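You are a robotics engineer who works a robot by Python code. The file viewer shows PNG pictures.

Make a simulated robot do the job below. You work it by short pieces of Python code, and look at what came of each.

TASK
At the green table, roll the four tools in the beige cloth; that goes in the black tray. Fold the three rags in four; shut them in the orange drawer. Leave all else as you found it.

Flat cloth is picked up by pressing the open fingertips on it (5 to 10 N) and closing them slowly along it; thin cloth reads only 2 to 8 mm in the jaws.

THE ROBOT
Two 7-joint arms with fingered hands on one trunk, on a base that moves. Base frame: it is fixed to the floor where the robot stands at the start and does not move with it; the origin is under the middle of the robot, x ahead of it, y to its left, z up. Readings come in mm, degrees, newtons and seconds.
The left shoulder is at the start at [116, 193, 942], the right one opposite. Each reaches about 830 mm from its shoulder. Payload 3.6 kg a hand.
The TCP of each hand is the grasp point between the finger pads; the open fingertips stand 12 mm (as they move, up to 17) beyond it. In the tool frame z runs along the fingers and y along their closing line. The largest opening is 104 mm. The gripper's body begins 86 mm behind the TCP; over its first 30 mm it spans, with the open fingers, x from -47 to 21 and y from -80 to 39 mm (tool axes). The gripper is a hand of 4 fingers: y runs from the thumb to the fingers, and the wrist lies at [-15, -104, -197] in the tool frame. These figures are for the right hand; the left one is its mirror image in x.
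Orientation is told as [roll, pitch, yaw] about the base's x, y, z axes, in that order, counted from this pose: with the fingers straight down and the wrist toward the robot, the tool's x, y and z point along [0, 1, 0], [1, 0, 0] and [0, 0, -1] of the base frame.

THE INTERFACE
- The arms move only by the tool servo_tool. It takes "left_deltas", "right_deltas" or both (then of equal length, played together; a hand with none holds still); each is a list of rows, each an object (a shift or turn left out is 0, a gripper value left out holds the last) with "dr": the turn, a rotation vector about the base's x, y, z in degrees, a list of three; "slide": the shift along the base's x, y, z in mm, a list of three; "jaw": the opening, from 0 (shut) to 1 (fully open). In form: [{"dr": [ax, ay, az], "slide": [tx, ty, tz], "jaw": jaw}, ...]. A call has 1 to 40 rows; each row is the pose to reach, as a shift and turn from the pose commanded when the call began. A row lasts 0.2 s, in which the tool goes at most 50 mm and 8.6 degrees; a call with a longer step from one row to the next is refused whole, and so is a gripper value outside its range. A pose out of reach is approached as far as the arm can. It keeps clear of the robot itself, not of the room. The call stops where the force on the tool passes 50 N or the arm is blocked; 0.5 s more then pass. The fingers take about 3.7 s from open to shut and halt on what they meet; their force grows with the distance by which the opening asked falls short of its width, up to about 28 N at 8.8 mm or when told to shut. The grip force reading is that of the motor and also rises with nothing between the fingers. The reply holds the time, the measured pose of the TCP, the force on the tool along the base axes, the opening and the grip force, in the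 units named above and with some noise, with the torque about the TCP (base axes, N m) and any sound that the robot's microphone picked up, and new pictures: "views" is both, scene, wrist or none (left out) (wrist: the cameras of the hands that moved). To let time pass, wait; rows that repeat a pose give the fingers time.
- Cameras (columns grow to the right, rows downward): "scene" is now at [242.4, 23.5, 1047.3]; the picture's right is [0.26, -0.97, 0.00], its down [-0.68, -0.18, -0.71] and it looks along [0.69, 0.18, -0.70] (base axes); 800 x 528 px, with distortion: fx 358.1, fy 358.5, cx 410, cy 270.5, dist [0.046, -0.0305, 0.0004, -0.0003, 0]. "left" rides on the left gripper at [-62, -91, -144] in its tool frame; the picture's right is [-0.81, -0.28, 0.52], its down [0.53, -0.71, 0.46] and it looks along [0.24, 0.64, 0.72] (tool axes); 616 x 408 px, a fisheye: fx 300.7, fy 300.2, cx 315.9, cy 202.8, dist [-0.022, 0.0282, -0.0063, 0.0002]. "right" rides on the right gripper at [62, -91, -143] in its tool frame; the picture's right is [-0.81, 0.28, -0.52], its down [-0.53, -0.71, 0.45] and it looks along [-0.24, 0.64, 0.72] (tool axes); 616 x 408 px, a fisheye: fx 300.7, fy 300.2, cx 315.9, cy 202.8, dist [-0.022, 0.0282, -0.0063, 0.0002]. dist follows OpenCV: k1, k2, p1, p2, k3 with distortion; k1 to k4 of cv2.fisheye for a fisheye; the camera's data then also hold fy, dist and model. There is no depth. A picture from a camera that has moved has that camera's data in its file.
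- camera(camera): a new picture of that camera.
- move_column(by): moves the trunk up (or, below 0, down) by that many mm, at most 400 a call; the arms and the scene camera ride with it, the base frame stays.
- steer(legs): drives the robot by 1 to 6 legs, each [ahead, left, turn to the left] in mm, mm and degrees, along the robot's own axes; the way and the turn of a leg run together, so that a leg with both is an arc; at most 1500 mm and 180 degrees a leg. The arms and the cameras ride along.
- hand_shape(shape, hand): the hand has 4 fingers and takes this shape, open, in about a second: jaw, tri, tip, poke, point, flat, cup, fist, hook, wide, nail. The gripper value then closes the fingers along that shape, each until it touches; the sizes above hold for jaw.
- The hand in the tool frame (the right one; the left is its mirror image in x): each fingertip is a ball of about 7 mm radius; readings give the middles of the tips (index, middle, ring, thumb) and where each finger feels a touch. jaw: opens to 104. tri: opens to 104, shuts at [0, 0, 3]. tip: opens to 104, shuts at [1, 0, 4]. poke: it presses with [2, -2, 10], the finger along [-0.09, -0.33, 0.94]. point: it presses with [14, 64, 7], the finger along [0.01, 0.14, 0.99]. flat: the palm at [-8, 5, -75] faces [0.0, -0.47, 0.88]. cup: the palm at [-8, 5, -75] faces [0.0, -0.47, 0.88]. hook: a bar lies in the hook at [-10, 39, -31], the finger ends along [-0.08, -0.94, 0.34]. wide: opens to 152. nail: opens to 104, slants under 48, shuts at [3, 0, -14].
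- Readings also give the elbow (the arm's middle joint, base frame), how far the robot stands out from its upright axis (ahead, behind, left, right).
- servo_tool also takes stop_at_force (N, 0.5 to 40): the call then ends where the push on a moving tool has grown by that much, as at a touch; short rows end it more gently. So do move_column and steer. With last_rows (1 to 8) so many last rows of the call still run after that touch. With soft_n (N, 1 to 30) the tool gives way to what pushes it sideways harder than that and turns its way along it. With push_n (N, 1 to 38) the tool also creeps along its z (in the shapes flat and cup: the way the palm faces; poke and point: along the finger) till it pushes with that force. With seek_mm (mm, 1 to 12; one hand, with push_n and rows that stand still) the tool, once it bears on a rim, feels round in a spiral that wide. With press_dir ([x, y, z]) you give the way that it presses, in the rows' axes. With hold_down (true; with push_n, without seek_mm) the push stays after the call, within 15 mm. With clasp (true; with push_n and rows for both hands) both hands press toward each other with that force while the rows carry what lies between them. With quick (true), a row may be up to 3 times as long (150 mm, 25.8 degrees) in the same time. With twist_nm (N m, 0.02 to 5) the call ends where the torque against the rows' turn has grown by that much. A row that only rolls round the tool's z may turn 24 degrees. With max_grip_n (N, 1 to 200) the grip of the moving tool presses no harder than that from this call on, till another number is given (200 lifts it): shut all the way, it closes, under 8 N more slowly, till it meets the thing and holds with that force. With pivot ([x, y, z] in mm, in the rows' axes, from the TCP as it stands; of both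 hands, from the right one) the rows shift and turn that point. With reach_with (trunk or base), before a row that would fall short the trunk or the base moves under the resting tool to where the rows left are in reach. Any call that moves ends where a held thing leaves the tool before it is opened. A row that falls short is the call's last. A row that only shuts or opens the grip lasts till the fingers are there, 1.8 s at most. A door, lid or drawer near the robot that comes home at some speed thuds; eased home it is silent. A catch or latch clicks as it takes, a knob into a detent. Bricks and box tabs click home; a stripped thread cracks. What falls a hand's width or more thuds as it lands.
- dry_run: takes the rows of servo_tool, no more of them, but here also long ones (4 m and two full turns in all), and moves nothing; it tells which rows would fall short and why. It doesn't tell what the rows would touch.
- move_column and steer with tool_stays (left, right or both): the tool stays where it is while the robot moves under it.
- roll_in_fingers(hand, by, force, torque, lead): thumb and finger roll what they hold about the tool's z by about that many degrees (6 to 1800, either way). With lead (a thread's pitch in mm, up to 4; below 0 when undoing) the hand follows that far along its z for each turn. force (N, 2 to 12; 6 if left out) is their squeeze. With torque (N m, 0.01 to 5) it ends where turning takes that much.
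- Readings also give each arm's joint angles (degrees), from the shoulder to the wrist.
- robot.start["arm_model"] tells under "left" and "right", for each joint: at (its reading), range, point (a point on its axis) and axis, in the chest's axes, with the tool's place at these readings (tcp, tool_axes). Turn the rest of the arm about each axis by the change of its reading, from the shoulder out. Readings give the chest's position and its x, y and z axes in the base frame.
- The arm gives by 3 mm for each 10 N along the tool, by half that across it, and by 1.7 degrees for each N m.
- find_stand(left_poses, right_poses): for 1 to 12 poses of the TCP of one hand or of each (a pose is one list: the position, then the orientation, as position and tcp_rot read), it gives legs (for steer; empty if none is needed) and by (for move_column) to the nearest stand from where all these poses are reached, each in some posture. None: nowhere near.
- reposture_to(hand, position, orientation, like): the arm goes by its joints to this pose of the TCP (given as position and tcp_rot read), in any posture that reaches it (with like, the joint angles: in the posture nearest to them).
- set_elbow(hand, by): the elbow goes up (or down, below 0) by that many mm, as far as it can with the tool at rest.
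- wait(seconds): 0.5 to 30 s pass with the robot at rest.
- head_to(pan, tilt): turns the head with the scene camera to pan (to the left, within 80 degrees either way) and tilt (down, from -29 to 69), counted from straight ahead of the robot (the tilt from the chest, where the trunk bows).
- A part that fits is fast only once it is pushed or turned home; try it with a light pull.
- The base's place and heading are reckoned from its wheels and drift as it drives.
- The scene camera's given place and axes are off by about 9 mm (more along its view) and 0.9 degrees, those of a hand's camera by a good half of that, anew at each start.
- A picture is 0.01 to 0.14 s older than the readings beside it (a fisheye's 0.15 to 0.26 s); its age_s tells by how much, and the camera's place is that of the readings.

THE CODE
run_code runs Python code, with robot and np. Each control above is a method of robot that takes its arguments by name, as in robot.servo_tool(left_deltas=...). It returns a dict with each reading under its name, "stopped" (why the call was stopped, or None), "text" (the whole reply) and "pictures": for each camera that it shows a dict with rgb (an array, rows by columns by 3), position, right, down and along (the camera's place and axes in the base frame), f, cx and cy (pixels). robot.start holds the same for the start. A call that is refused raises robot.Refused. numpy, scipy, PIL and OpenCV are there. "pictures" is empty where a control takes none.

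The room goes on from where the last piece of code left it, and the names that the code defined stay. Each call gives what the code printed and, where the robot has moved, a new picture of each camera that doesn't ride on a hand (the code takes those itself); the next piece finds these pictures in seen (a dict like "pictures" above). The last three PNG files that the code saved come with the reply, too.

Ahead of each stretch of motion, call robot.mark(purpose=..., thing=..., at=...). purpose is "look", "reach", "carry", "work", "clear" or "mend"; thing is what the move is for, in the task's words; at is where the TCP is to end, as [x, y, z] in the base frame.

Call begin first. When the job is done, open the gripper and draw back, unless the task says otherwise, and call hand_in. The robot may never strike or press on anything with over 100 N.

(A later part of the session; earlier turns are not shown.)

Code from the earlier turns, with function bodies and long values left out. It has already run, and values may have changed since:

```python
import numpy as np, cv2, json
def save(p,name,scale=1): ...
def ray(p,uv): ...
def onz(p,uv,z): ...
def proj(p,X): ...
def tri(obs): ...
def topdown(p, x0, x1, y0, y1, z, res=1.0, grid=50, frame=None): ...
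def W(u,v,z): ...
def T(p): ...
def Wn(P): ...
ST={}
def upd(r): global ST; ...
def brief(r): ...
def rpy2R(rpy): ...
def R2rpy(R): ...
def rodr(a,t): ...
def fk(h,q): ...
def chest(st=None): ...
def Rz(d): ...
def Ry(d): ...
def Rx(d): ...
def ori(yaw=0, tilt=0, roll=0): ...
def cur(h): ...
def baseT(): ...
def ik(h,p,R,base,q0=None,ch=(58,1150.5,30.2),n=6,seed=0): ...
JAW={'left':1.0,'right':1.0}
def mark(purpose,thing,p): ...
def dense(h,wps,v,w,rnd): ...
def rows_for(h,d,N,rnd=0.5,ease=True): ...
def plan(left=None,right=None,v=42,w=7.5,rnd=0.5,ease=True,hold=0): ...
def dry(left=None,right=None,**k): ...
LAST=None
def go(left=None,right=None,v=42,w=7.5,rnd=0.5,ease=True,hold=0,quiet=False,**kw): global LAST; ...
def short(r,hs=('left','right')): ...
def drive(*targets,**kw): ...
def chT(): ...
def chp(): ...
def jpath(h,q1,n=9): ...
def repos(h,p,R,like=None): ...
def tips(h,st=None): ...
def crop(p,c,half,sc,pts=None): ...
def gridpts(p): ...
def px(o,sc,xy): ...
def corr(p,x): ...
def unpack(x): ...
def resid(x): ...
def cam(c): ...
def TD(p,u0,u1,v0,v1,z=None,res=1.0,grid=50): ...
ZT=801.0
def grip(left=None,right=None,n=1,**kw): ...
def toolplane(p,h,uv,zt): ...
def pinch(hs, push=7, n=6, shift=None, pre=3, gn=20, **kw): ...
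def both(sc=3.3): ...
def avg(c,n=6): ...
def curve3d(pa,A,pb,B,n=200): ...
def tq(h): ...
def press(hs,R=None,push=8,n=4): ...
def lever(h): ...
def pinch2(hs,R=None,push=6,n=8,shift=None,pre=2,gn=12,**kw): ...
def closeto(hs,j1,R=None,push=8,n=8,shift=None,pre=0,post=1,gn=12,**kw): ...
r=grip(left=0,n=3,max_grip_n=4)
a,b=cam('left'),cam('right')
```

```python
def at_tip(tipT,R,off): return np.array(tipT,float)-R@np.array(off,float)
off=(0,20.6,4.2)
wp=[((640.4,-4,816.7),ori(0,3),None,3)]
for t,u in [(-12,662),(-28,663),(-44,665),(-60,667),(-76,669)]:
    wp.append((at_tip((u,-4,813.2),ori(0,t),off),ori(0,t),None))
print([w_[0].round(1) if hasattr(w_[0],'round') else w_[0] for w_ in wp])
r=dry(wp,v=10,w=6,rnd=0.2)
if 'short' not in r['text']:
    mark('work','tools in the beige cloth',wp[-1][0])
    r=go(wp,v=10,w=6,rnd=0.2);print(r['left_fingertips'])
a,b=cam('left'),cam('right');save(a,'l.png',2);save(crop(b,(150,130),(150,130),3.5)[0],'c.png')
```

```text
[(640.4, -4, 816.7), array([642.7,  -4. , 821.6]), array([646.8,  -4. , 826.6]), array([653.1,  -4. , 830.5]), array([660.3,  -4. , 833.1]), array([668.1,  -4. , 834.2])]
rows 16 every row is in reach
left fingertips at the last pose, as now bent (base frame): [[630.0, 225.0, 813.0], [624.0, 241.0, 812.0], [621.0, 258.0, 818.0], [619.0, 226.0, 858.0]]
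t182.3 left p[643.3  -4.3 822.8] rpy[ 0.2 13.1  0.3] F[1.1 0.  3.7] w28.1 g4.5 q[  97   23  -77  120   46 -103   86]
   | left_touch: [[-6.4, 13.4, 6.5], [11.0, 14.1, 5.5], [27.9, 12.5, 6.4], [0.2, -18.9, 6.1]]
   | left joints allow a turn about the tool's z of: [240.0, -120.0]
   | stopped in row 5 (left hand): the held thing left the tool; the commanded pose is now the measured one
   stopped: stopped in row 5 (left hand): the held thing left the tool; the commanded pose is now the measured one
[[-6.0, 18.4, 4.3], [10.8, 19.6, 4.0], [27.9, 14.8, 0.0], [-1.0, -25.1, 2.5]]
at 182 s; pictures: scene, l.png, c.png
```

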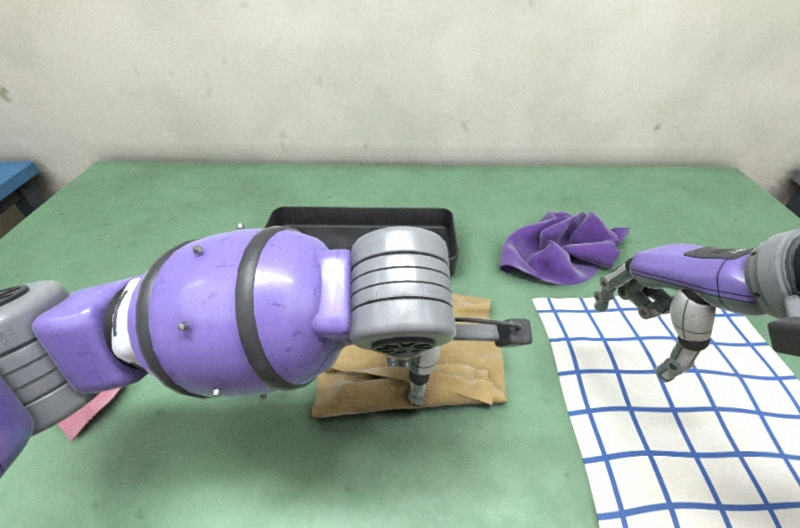

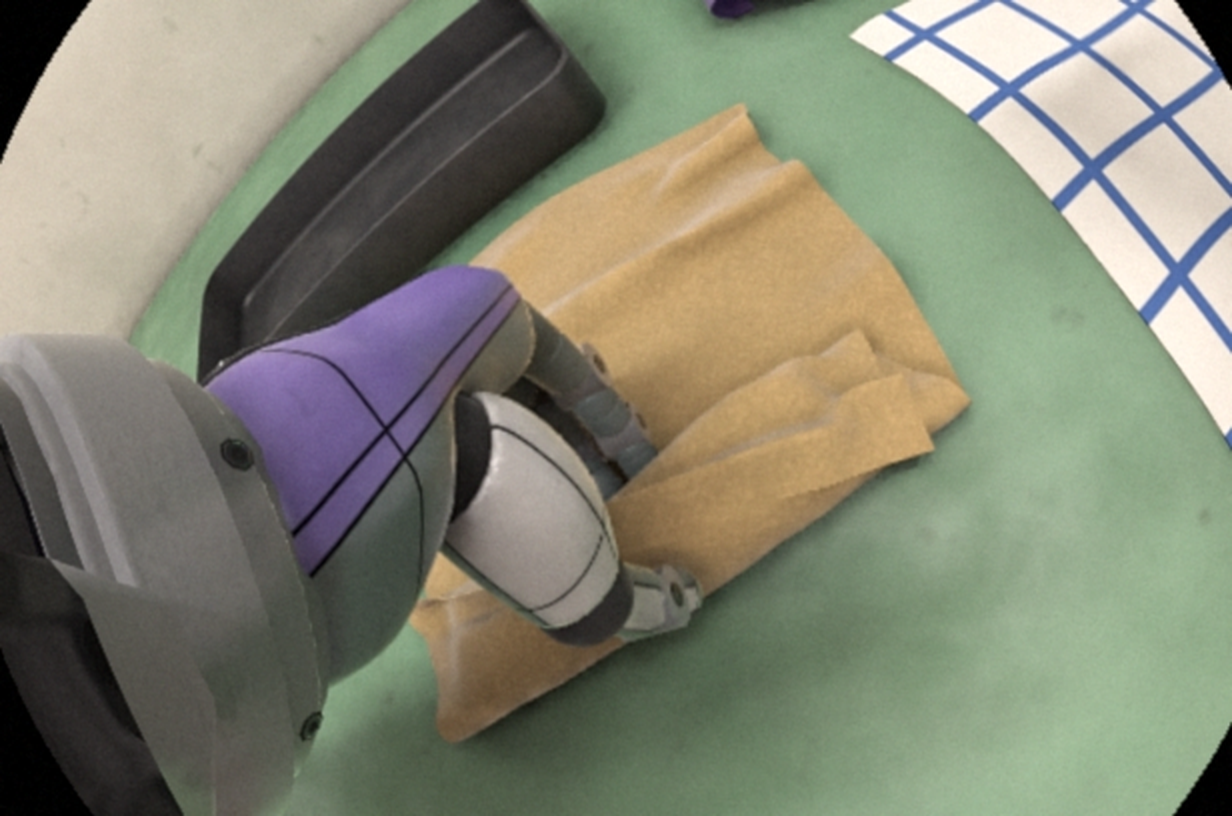

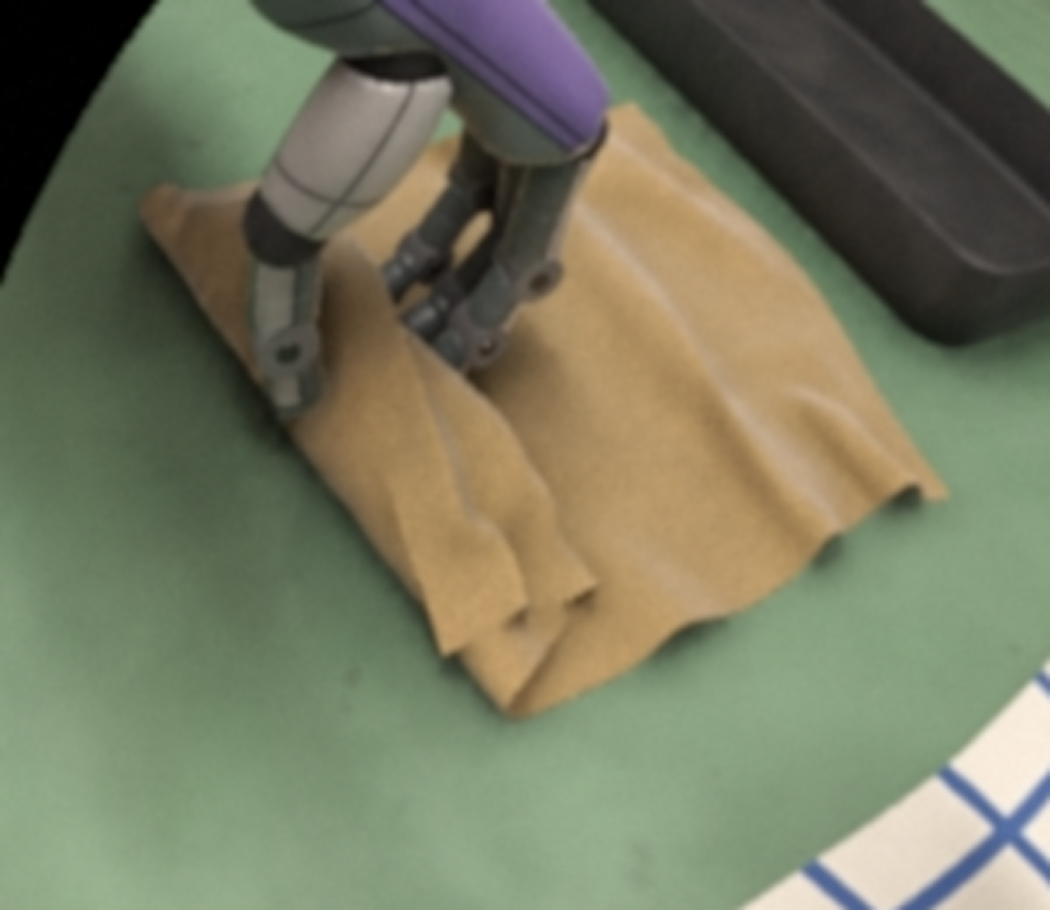

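```python
off=(0,19.2,4.2)
wp=[]
for t,u,z in [(-28,663,815.5),(-44,665,815),(-60,667,814),(-78,669,813.5)]:
    wp.append((at_tip((u,-4,z),ori(0,t),off),ori(0,t),None))
r=go(wp,v=10,w=6,rnd=0.2);print(r['left_fingertips'])
a,b=cam('left'),cam('right');save(a,'l.png',2);save(crop(b,(150,130),(150,130),3.5)[0],'c.png')
```

```text
t185.3 left p[671.8  -3.8 836.4] rpy[ 1.  76.6  1.1] F[ 3.1 -0.8 10.3] w4.7 g4.0 q[ 109   -1  -86   37  103 -113   42]
   | left_touch: [-, [11.3, 42.8, -28.5], [29.8, 45.6, -34.5], -]
   | left joints allow a turn about the tool's z of: [60.0, -10.0]
[[-6.5, 5.6, 3.3], [10.9, 2.6, 2.0], [26.2, 11.2, -0.7], [-1.3, -8.8, 1.8]]
at 187 s; pictures: scene, l.png, c.png
```

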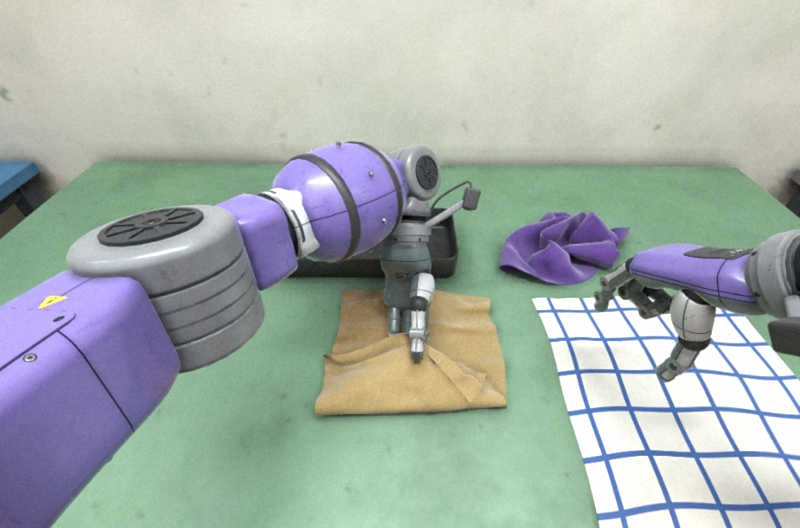

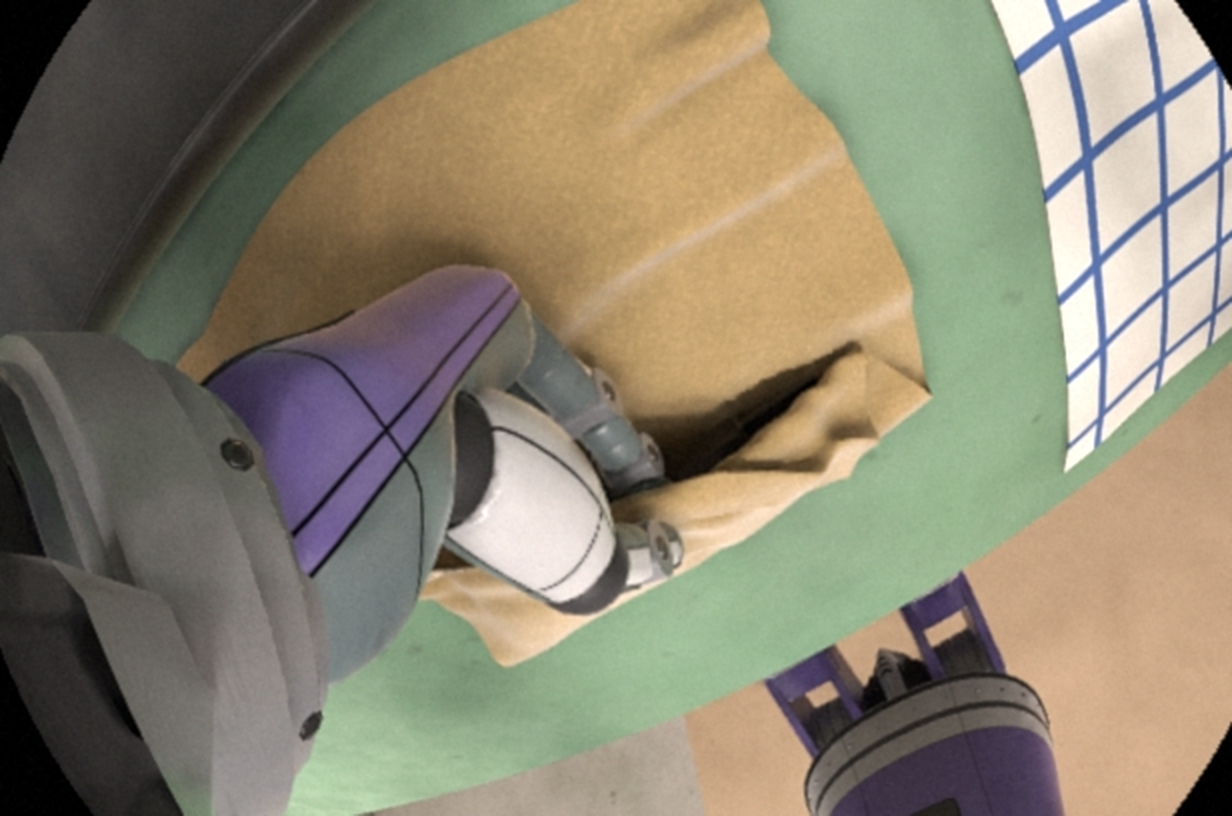

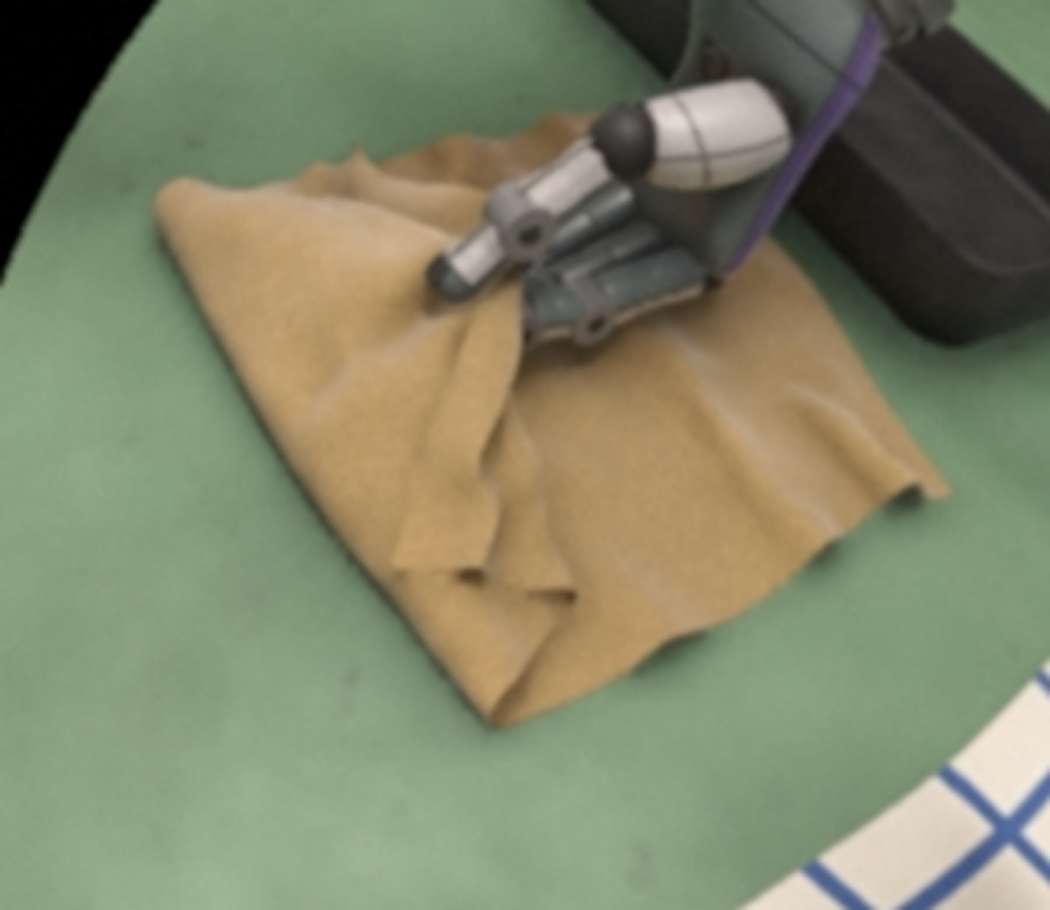

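```python
mark('mend','beige cloth',(680,-4,828))
go([((673,-4,840),ori(0,-72),None),((682,-4,830),ori(0,-45),None)],v=8,w=6)
a,b,s_=avg('left',3),cam('right'),cam('scene')
def gam(im,g=0.5): return (255*(im/255.)**g).astype(np.uint8)
save(gam(TD(a,580,780,-130,140,ZT+8,0.27,25)),'t0.png');save(crop(b,(150,130),(150,130),3.5)[0],'c.png');save(gam(a['rgb']),'l.png',2)
```

```text
t188.4 left p[679.1  -4.1 825.8] rpy[ 0.  46.5 -0.4] F[-0.8 -0.7 -1.1] w2.9 g3.8 q[112  16 -87  80  89 -93  64]
   | left joints allow a turn about the tool's z of: [110.0, -70.0]
at 192 s; pictures: scene, t0.png, c.png, l.png
```

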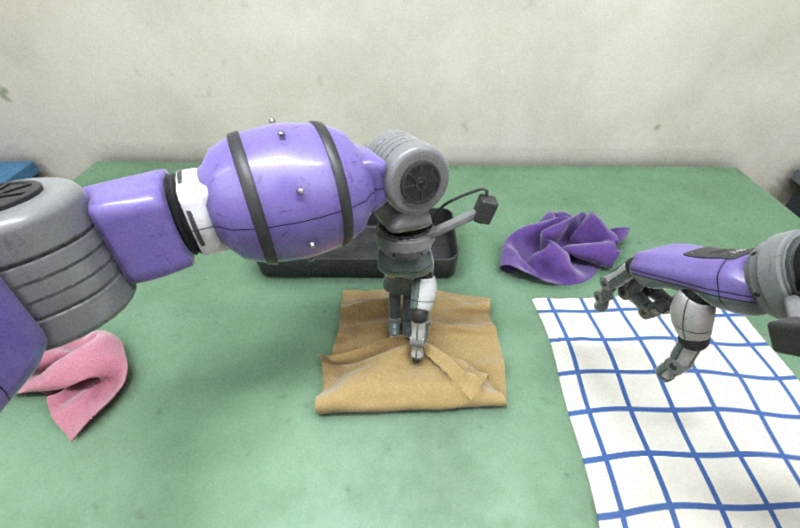

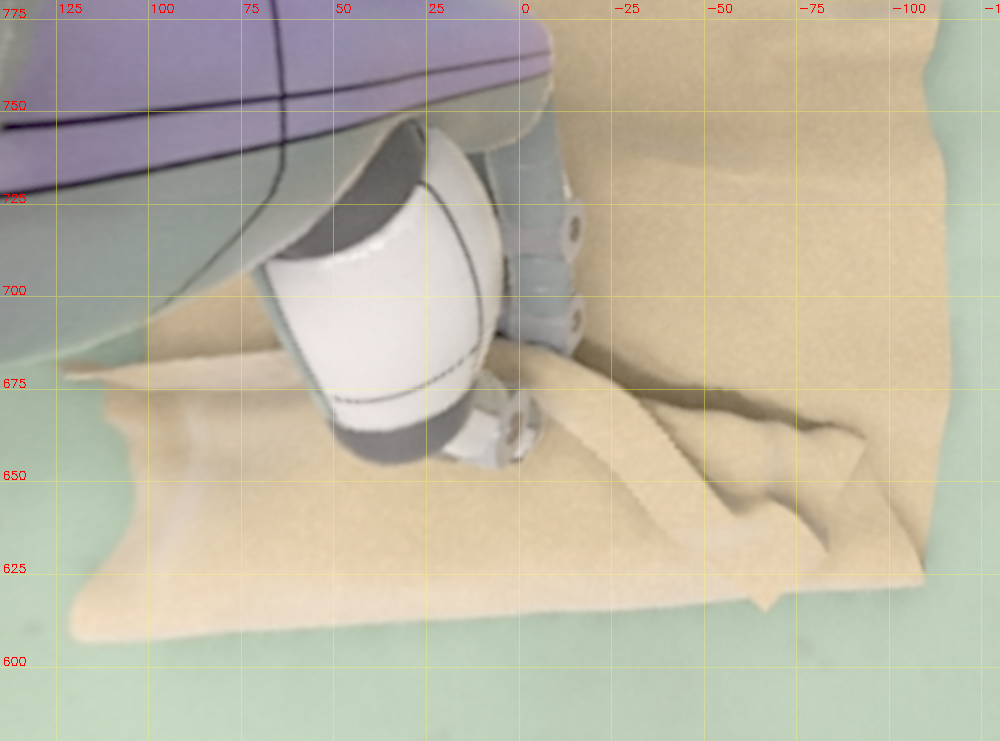

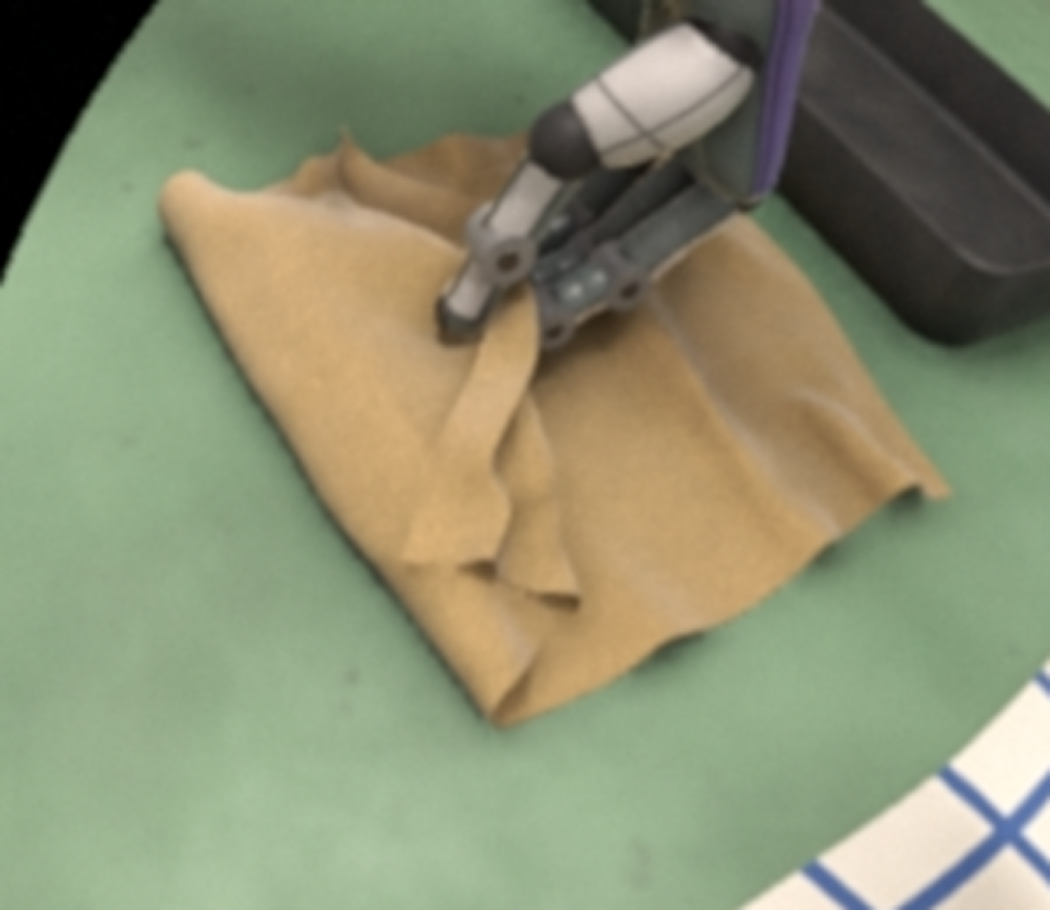

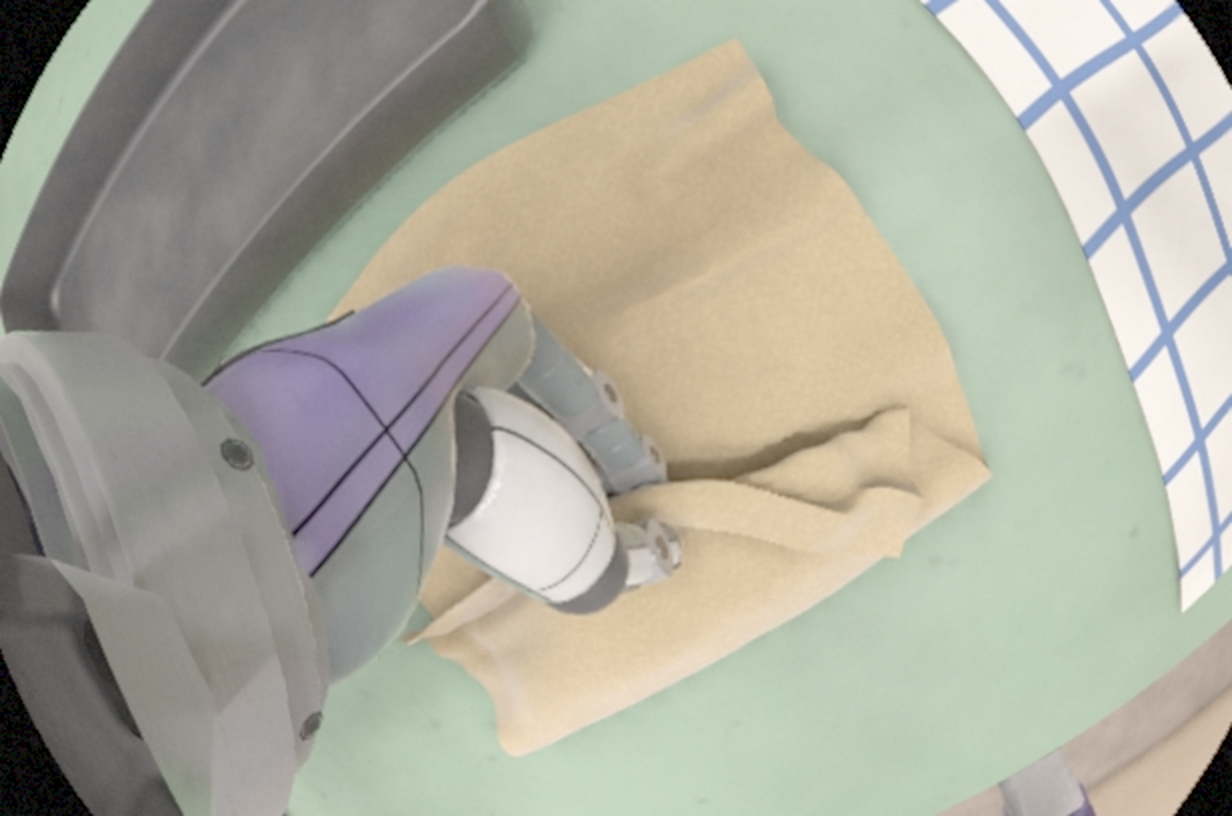

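```python
mark('clear','beige cloth',(740,70,880))
grip(left=0.2)
go([((703,-2,842),ori(0,-40),0.3),((745,75,885),ori(0,-5),0.6)],[((735,-105,885),ori(0,0),0.5)],v=25)
r=upd(robot.hand_shape(shape='tip',hand='left'));JAW['left']=1.0
mark('reach','beige cloth',(770,75,817))
r=drive((105,5,0),tool_stays='both')
a,b,s_=cam('left'),cam('right'),cam('scene')
save(np.hstack([TD(a,600,850,-140,140,ZT+3,0.38,25),TD(b,600,850,-140,140,ZT+3,0.38,25)]),'t0.png');save(crop(s_,(410,300),(110,70),6)[0],'c.png')
```

```text
t194.0 left p[679.1  -4.4 826.6] rpy[ 0.  46.6 -0.4] F[-1.3 -0.5  1.9] w20.5 g0.1 q[112  16 -87  80  89 -93  64]
   | left_touch: [-, [12.3, 35.3, -0.7], -, -]
   | left joints allow a turn about the tool's z of: [110.0, -70.0]
t195.9 left p[745.6  75.4 884.2] rpy[-0.   4.7 -0.1] F[ 0.1 -0.   0. ] w60.8 g0.0 q[120  37 -90 114  56 -83  79]
t195.9 right p[ 735.2 -104.6  885.7] rpy[ 0.1 -0.1 -0.2] F[ 0.3 -0.4  0.3] w50.4 g0.0 q[ 90  40 -56 122  39 -98  63]
   | left joints allow a turn about the tool's z of: [210.0, -140.0]
   | right joints allow a turn about the tool's z of: [50.0, -220.0]
base [105.6    7.17   0.1 ]
t199.6 left p[746.7  75.6 884.1] rpy[-0.   5.  -0.1] F[ 0.1 -0.   0.1] w104.0 g0.1 q[119  27 -88  84  60 -73  60]
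t199.6 right p[ 736.1 -104.2  884.8] rpy[ 0.1  0.  -0.1] F[ 0.2  0.2 -0.2] w51.5 g0.0 q[ 97  30 -57  94  39 -86  50]
at 200 s; pictures: scene, t0.png, c.png
```

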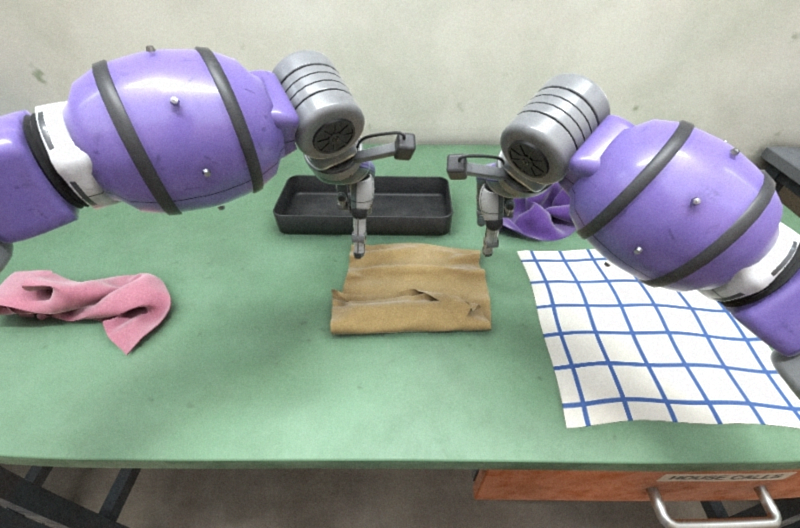

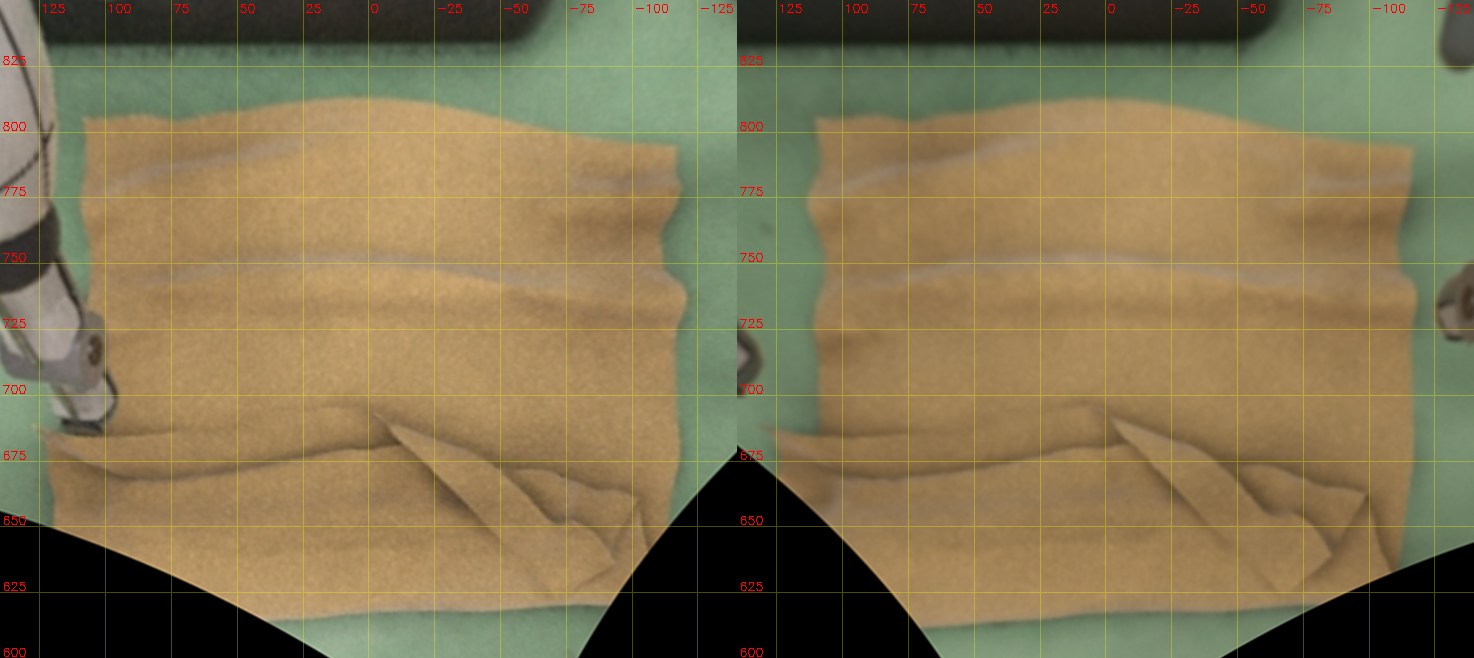

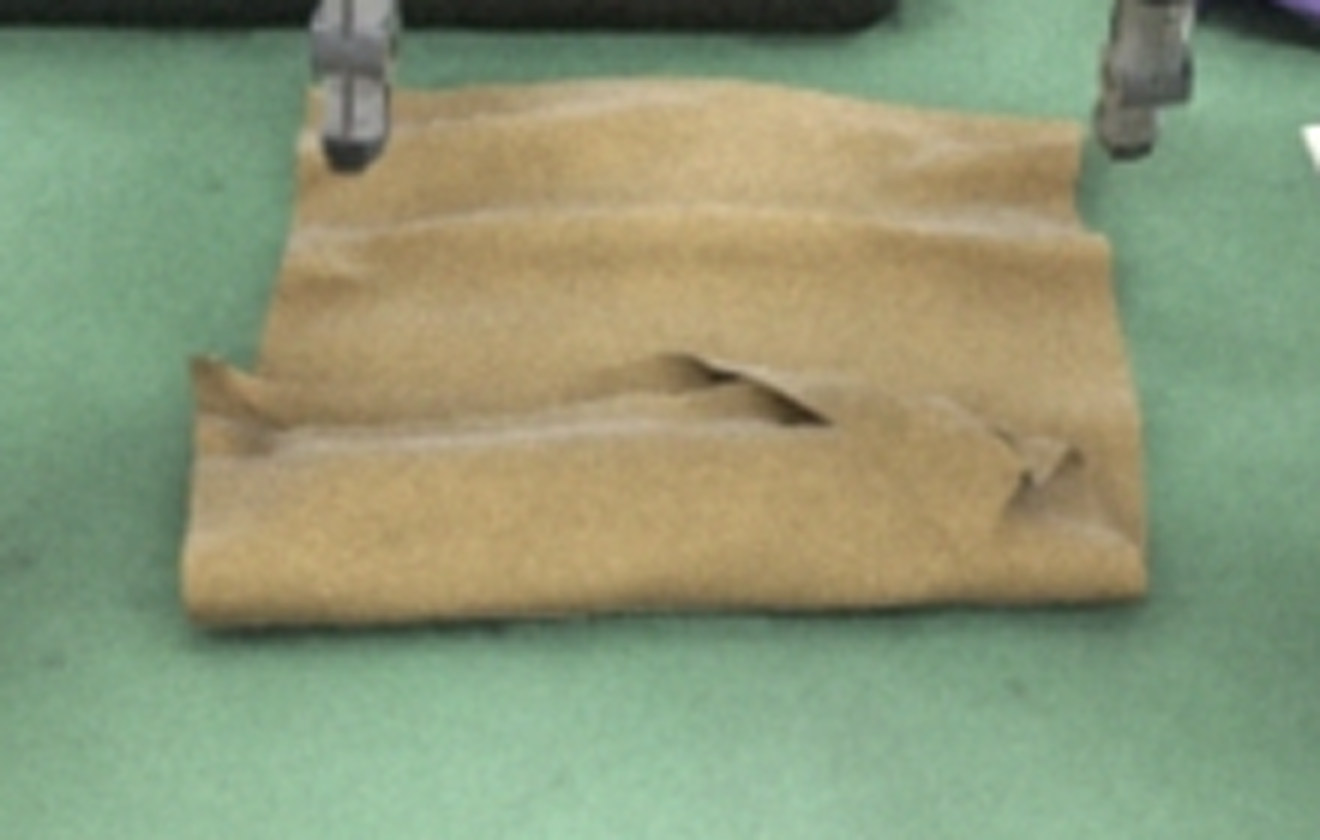

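```python
Lw=[((772,82,850),ori(0,-0.5),0.375),((778,82,832),None,None,14),((778,82,817),None,None,7)]
Rw=[((768,-90,850),ori(0,-0.5),0.34),((772,-90,832),None,None,14),((772,-90,817),None,None,7)]
r=dry(Lw,Rw,v=12)
if 'short' not in r['text']:
    go(Lw,Rw,v=12,hold=2)
    press(['left','right'],push=6)
    print(ST['left_fingertips'],ST['right_fingertips'])
    a,b=both()
```

```text
rows 10 every row is in reach
left fingertips at the last pose, as now bent (base frame): [[754.0, 369.0, 815.0], [693.0, 356.0, 864.0], [685.0, 370.0, 872.0], [645.0, 328.0, 816.0]]
right fingertips at the last pose, as now bent (base frame): [[785.0, 198.0, 813.0], [755.0, 177.0, 864.0], [757.0, 160.0, 872.0], [722.0, 174.0, 815.0]]
t202.0 left p[777.9  82.2 817.4] rpy[ 0.1  0.6 -0.2] F[ 0.3 -0.1  0.3] w36.7 g0.1 q[112  25 -90  76  50 -63  61]
t202.0 right p[772.  -89.7 817.4] rpy[ 0.1  0.6 -0.1] F[ 0.1 -0.1  0. ] w33.8 g0.1 q[ 94  24 -60  80  35 -75  47]
   | left joints allow a turn about the tool's z of: [80.0, -70.0]
   | right joints allow a turn about the tool's z of: [70.0, -80.0]
t203.2 left p[777.6  81.3 813.3] rpy[-0.1  0.3 -0.2] F[0. 0. 5.] w37.4 g0.0 q[111  25 -90  76  50 -63  61]
t203.2 right p[772.2 -89.7 812.8] rpy[ 0.2  0.2 -0.1] F[-0.1 -0.5  6.3] w34.2 g0.1 q[ 93  24 -60  79  34 -74  47]
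   | left_touch: [[-3.1, 29.0, 11.9], -, -, -]
   | right_touch: [[2.8, 25.8, 11.6], -, -, -]
   | left joints allow a turn about the tool's z of: [80.0, -70.0]
   | right joints allow a turn about the tool's z of: [70.0, -80.0]
left lever (array([-3. , 13.9]), array([-0., -0., -5.]))
right lever (array([ 4.2, 18.4]), array([-0.5, -0.1, -6.3]))
[[-0.2, 25.8, 3.4], [9.2, -4.2, -47.0], [25.0, -6.6, -55.7], [0.4, -26.8, 3.2]] [[0.6, 24.4, 3.6], [-9.0, -3.2, -46.7], [-24.9, -6.7, -54.6], [0.1, -24.3, 2.9]]
at 203 s; pictures: scene, c.png
```

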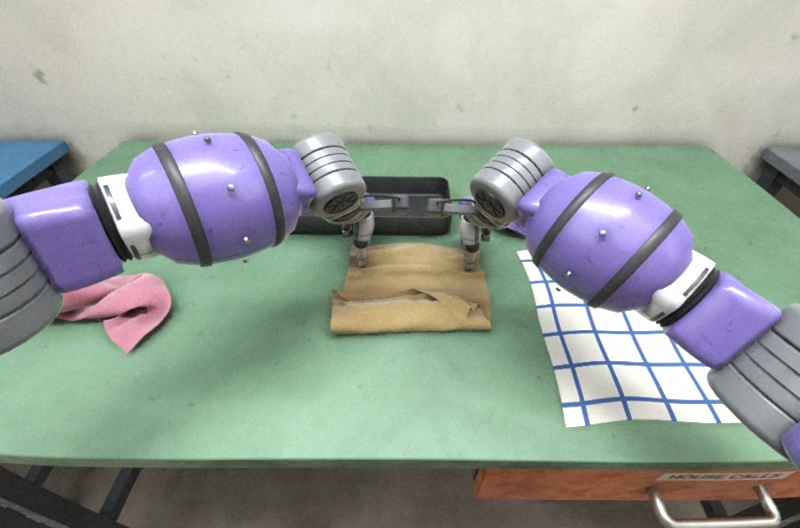

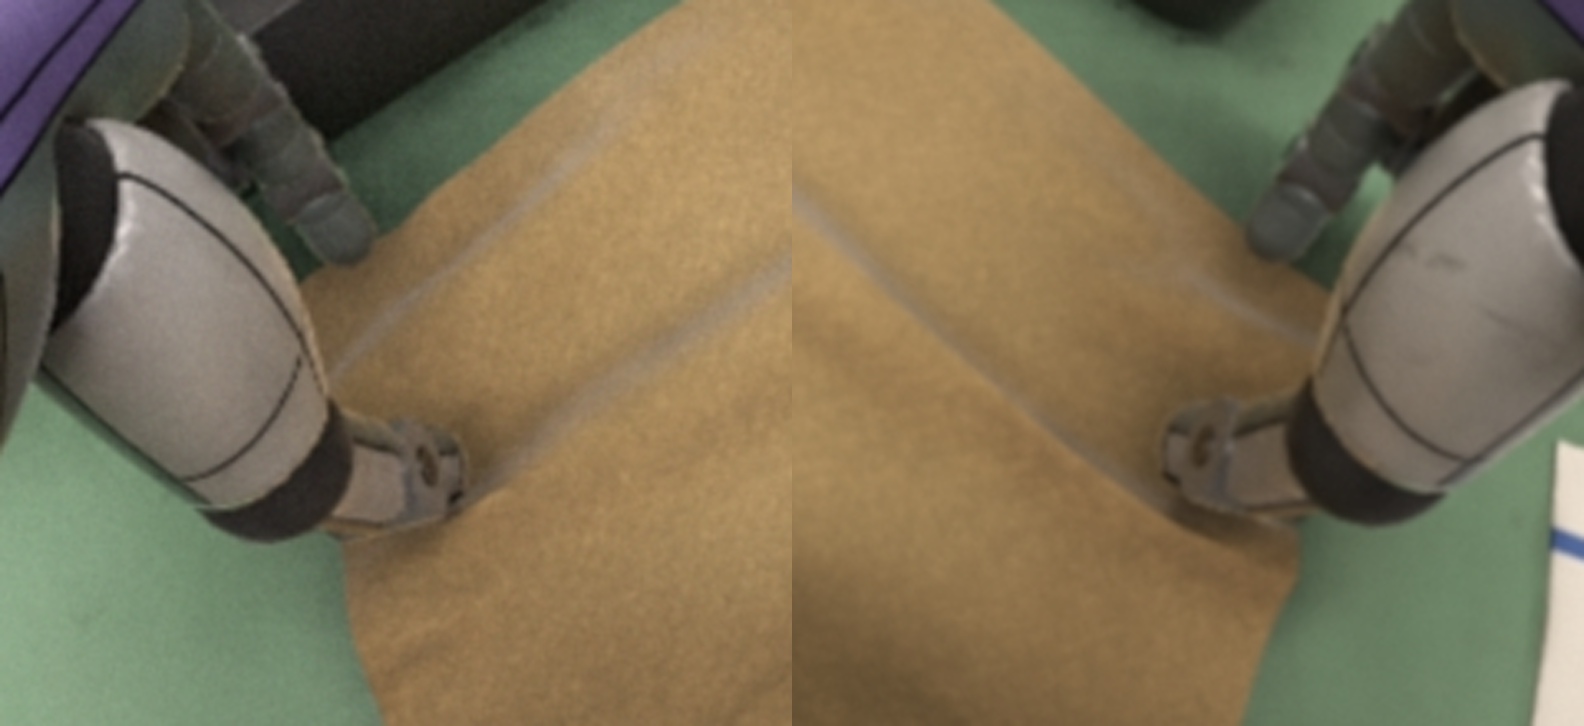

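```python
mark('work','beige cloth',(772,82,812))
closeto(['left','right'],0.0,{'left':ori(0,0.3),'right':ori(0,0.4)},n=10,pre=1,post=3,push=6,gn=8,shift={'left':(-6,0,0),'right':(-6,0,0)})
a,b=both()
if not LAST['stopped'] and ST['left_width']<15:
    pl,_=cur('left');pr,_=cur('right')
    go([(pl+[-5,0,30],None,None)],[(pr+[-5,0,30],None,None)],v=5,ease=False)
    print(ST['left_fingertips'],ST['right_fingertips'])
    a,b=cam('left'),cam('right');save(a,'l.png',2);save(b,'r.png',2)
```

```text
t207.6 left p[771.7  81.4 812.1] rpy[-0.  -0.5  0.1] F[ 1.8 -0.4  5. ] w7.6 g7.7 q[111  26 -90  79  48 -63  64]
t207.6 right p[767.2 -89.4 811.6] rpy[-0.  -0.6 -0.2] F[ 1.8 -0.4  7.2] w8.6 g8.5 q[ 92  25 -60  82  33 -75  48]
   | left_touch: [[-4.0, 9.4, 11.7], -, -, [-4.5, -8.8, 10.7]]
   | right_touch: [[4.9, 8.7, 10.6], -, -, -]
   | left joints allow a turn about the tool's z of: [80.0, -70.0]
   | right joints allow a turn about the tool's z of: [50.0, -80.0]
left tips [[-2.0, 8.7, 2.9], [8.1, -3.8, -59.0], [24.4, -3.8, -65.5], [-0.7, -6.4, 1.6]] lever (array([-1.6, -2.8]), array([-0.4,  1.8, -5. ]))
right tips [[2.6, 8.5, 2.2], [-7.9, -2.0, -59.3], [-24.6, -3.8, -66.0], [0.5, -5.4, 0.7]] lever (array([3.1, 2.6]), array([-0.4,  1.8, -7.2]))
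t209.3 left p[766.1  81.9 838.8] rpy[ 0.2 -0.2  0.1] F[0.  0.  0.1] w7.6 g8.0 q[113  27 -88  82  49 -67  63]
t209.3 right p[760.2 -89.9 837.3] rpy[-0.1 -0.1 -0.2] F[ 0.2 -0.2 -0.2] w8.3 g8.1 q[ 94  25 -58  85  34 -79  48]
   | left joints allow a turn about the tool's z of: [90.0, -80.0]
   | right joints allow a turn about the tool's z of: [50.0, -90.0]
[[-2.0, 8.7, 2.9], [8.1, -3.8, -59.0], [24.4, -3.8, -65.5], [-0.7, -6.4, 1.6]] [[2.6, 8.5, 2.2], [-7.9, -2.0, -59.3], [-24.6, -3.8, -66.0], [-0.4, -6.1, 1.6]]
at 209 s; pictures: scene, c.png, l.png, r.png
```

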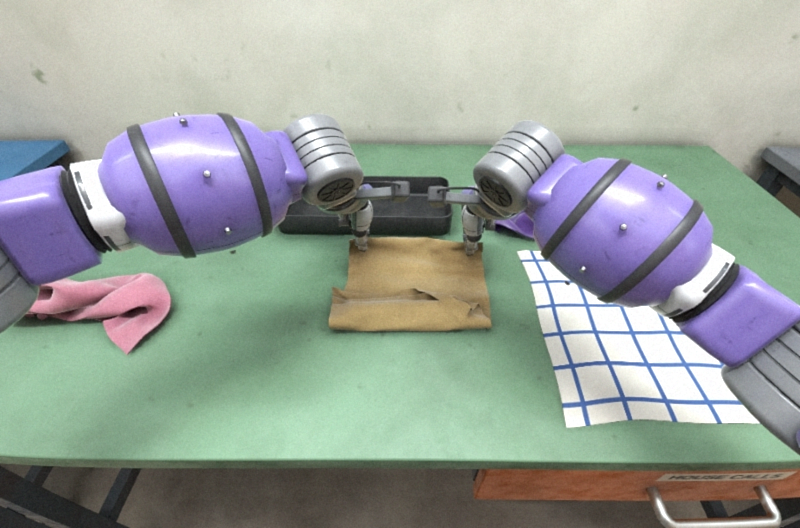

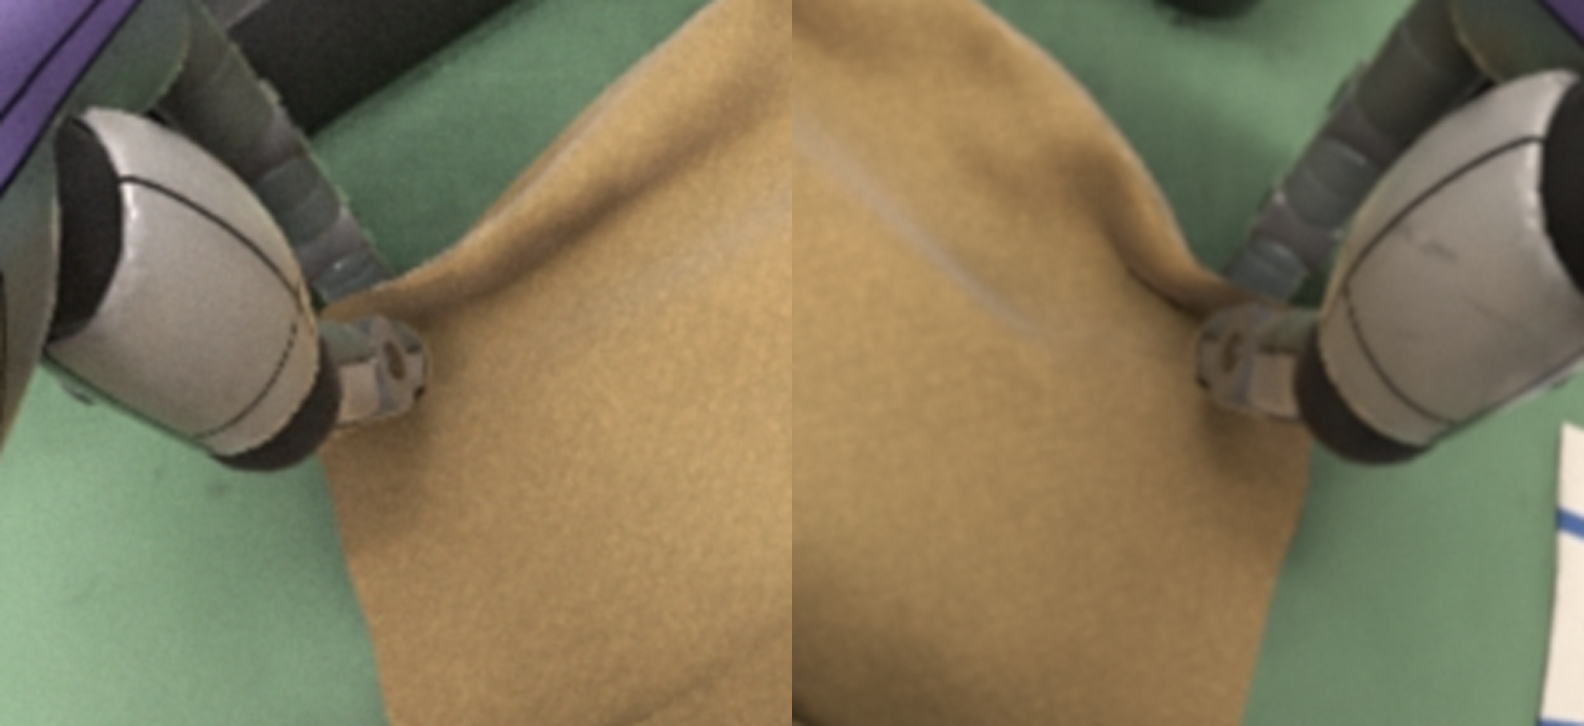

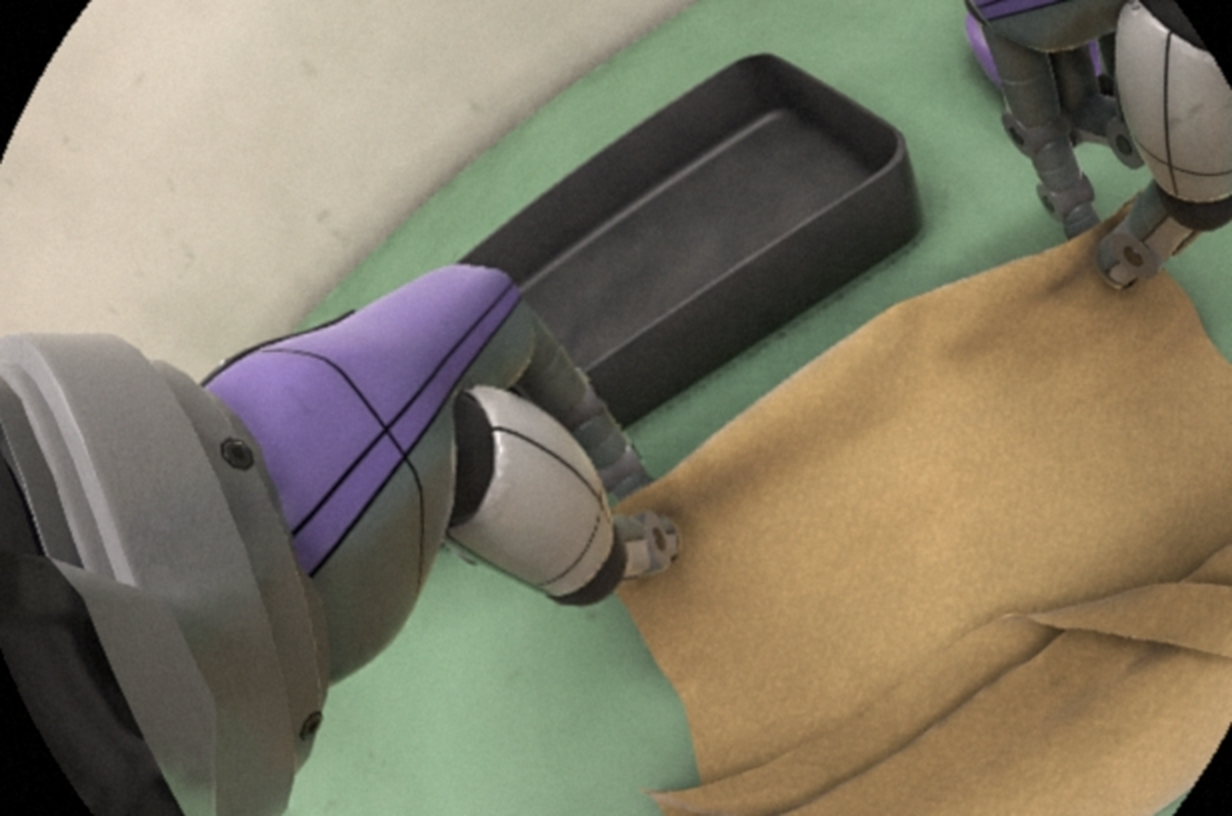

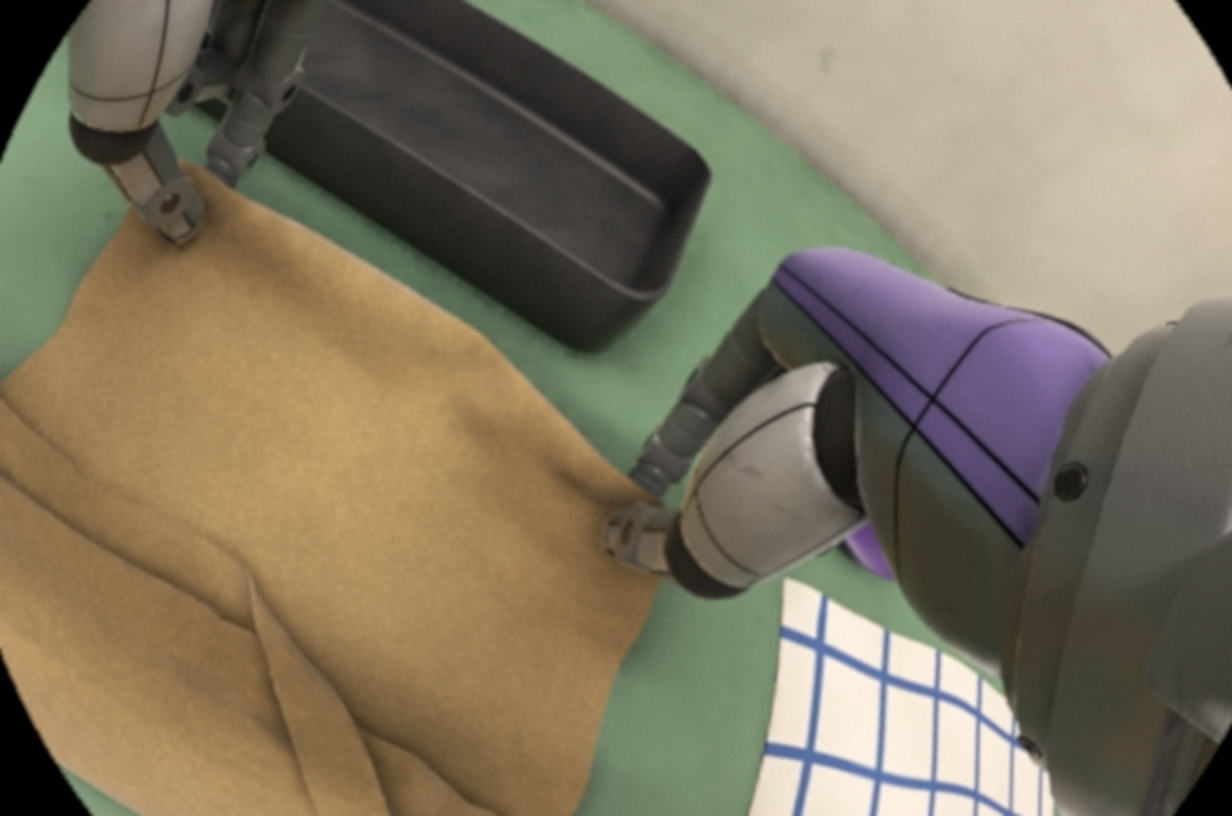

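```python
arc=[(745,868,5),(705,893,12),(665,896,20),(627,878,27),(604,850,32),(596,829,34)]
Lw=[((u,83,z),ori(-2,t),None) for u,z,t in arc];Rw=[((u+2*(u<700)-4*(u>700),-89,z),ori(2,t),None) for u,z,t in arc]
r=dry(Lw,Rw,v=16,w=5)
if 'short' not in r['text']:
    mark('work','beige cloth',(596,83,829))
    go(Lw,Rw,v=16,w=5)
a,b=cam('left'),cam('right');save(a,'l.png',2);save(b,'r.png',2)
```

```text
rows 16 every row is in reach
left fingertips at the last pose, as now bent (base frame): [[538.0, 288.0, 831.0], [493.0, 283.0, 876.0], [484.0, 298.0, 881.0], [526.0, 285.0, 824.0]]
right fingertips at the last pose, as now bent (base frame): [[599.0, 131.0, 831.0], [563.0, 106.0, 876.0], [564.0, 88.0, 881.0], [588.0, 125.0, 824.0]]
t213.1 left p[595.9  82.9 829. ] rpy[  0.1 -33.9  -2.2] F[0.2 0.  0.8] w7.2 g7.8 q[  98   43 -105  134  -16  -91   99]
t213.1 right p[598.5 -89.1 828.8] rpy[ -0.4 -34.1   2.2] F[-0.1  0.8  0.4] w6.8 g7.8 q[ 67  45 -72 135 -22 -81  78]
   | left joints allow a turn about the tool's z of: [100.0, -70.0]
   | right joints allow a turn about the tool's z of: [70.0, -320.0]
at 215 s; pictures: scene, l.png, r.png
```

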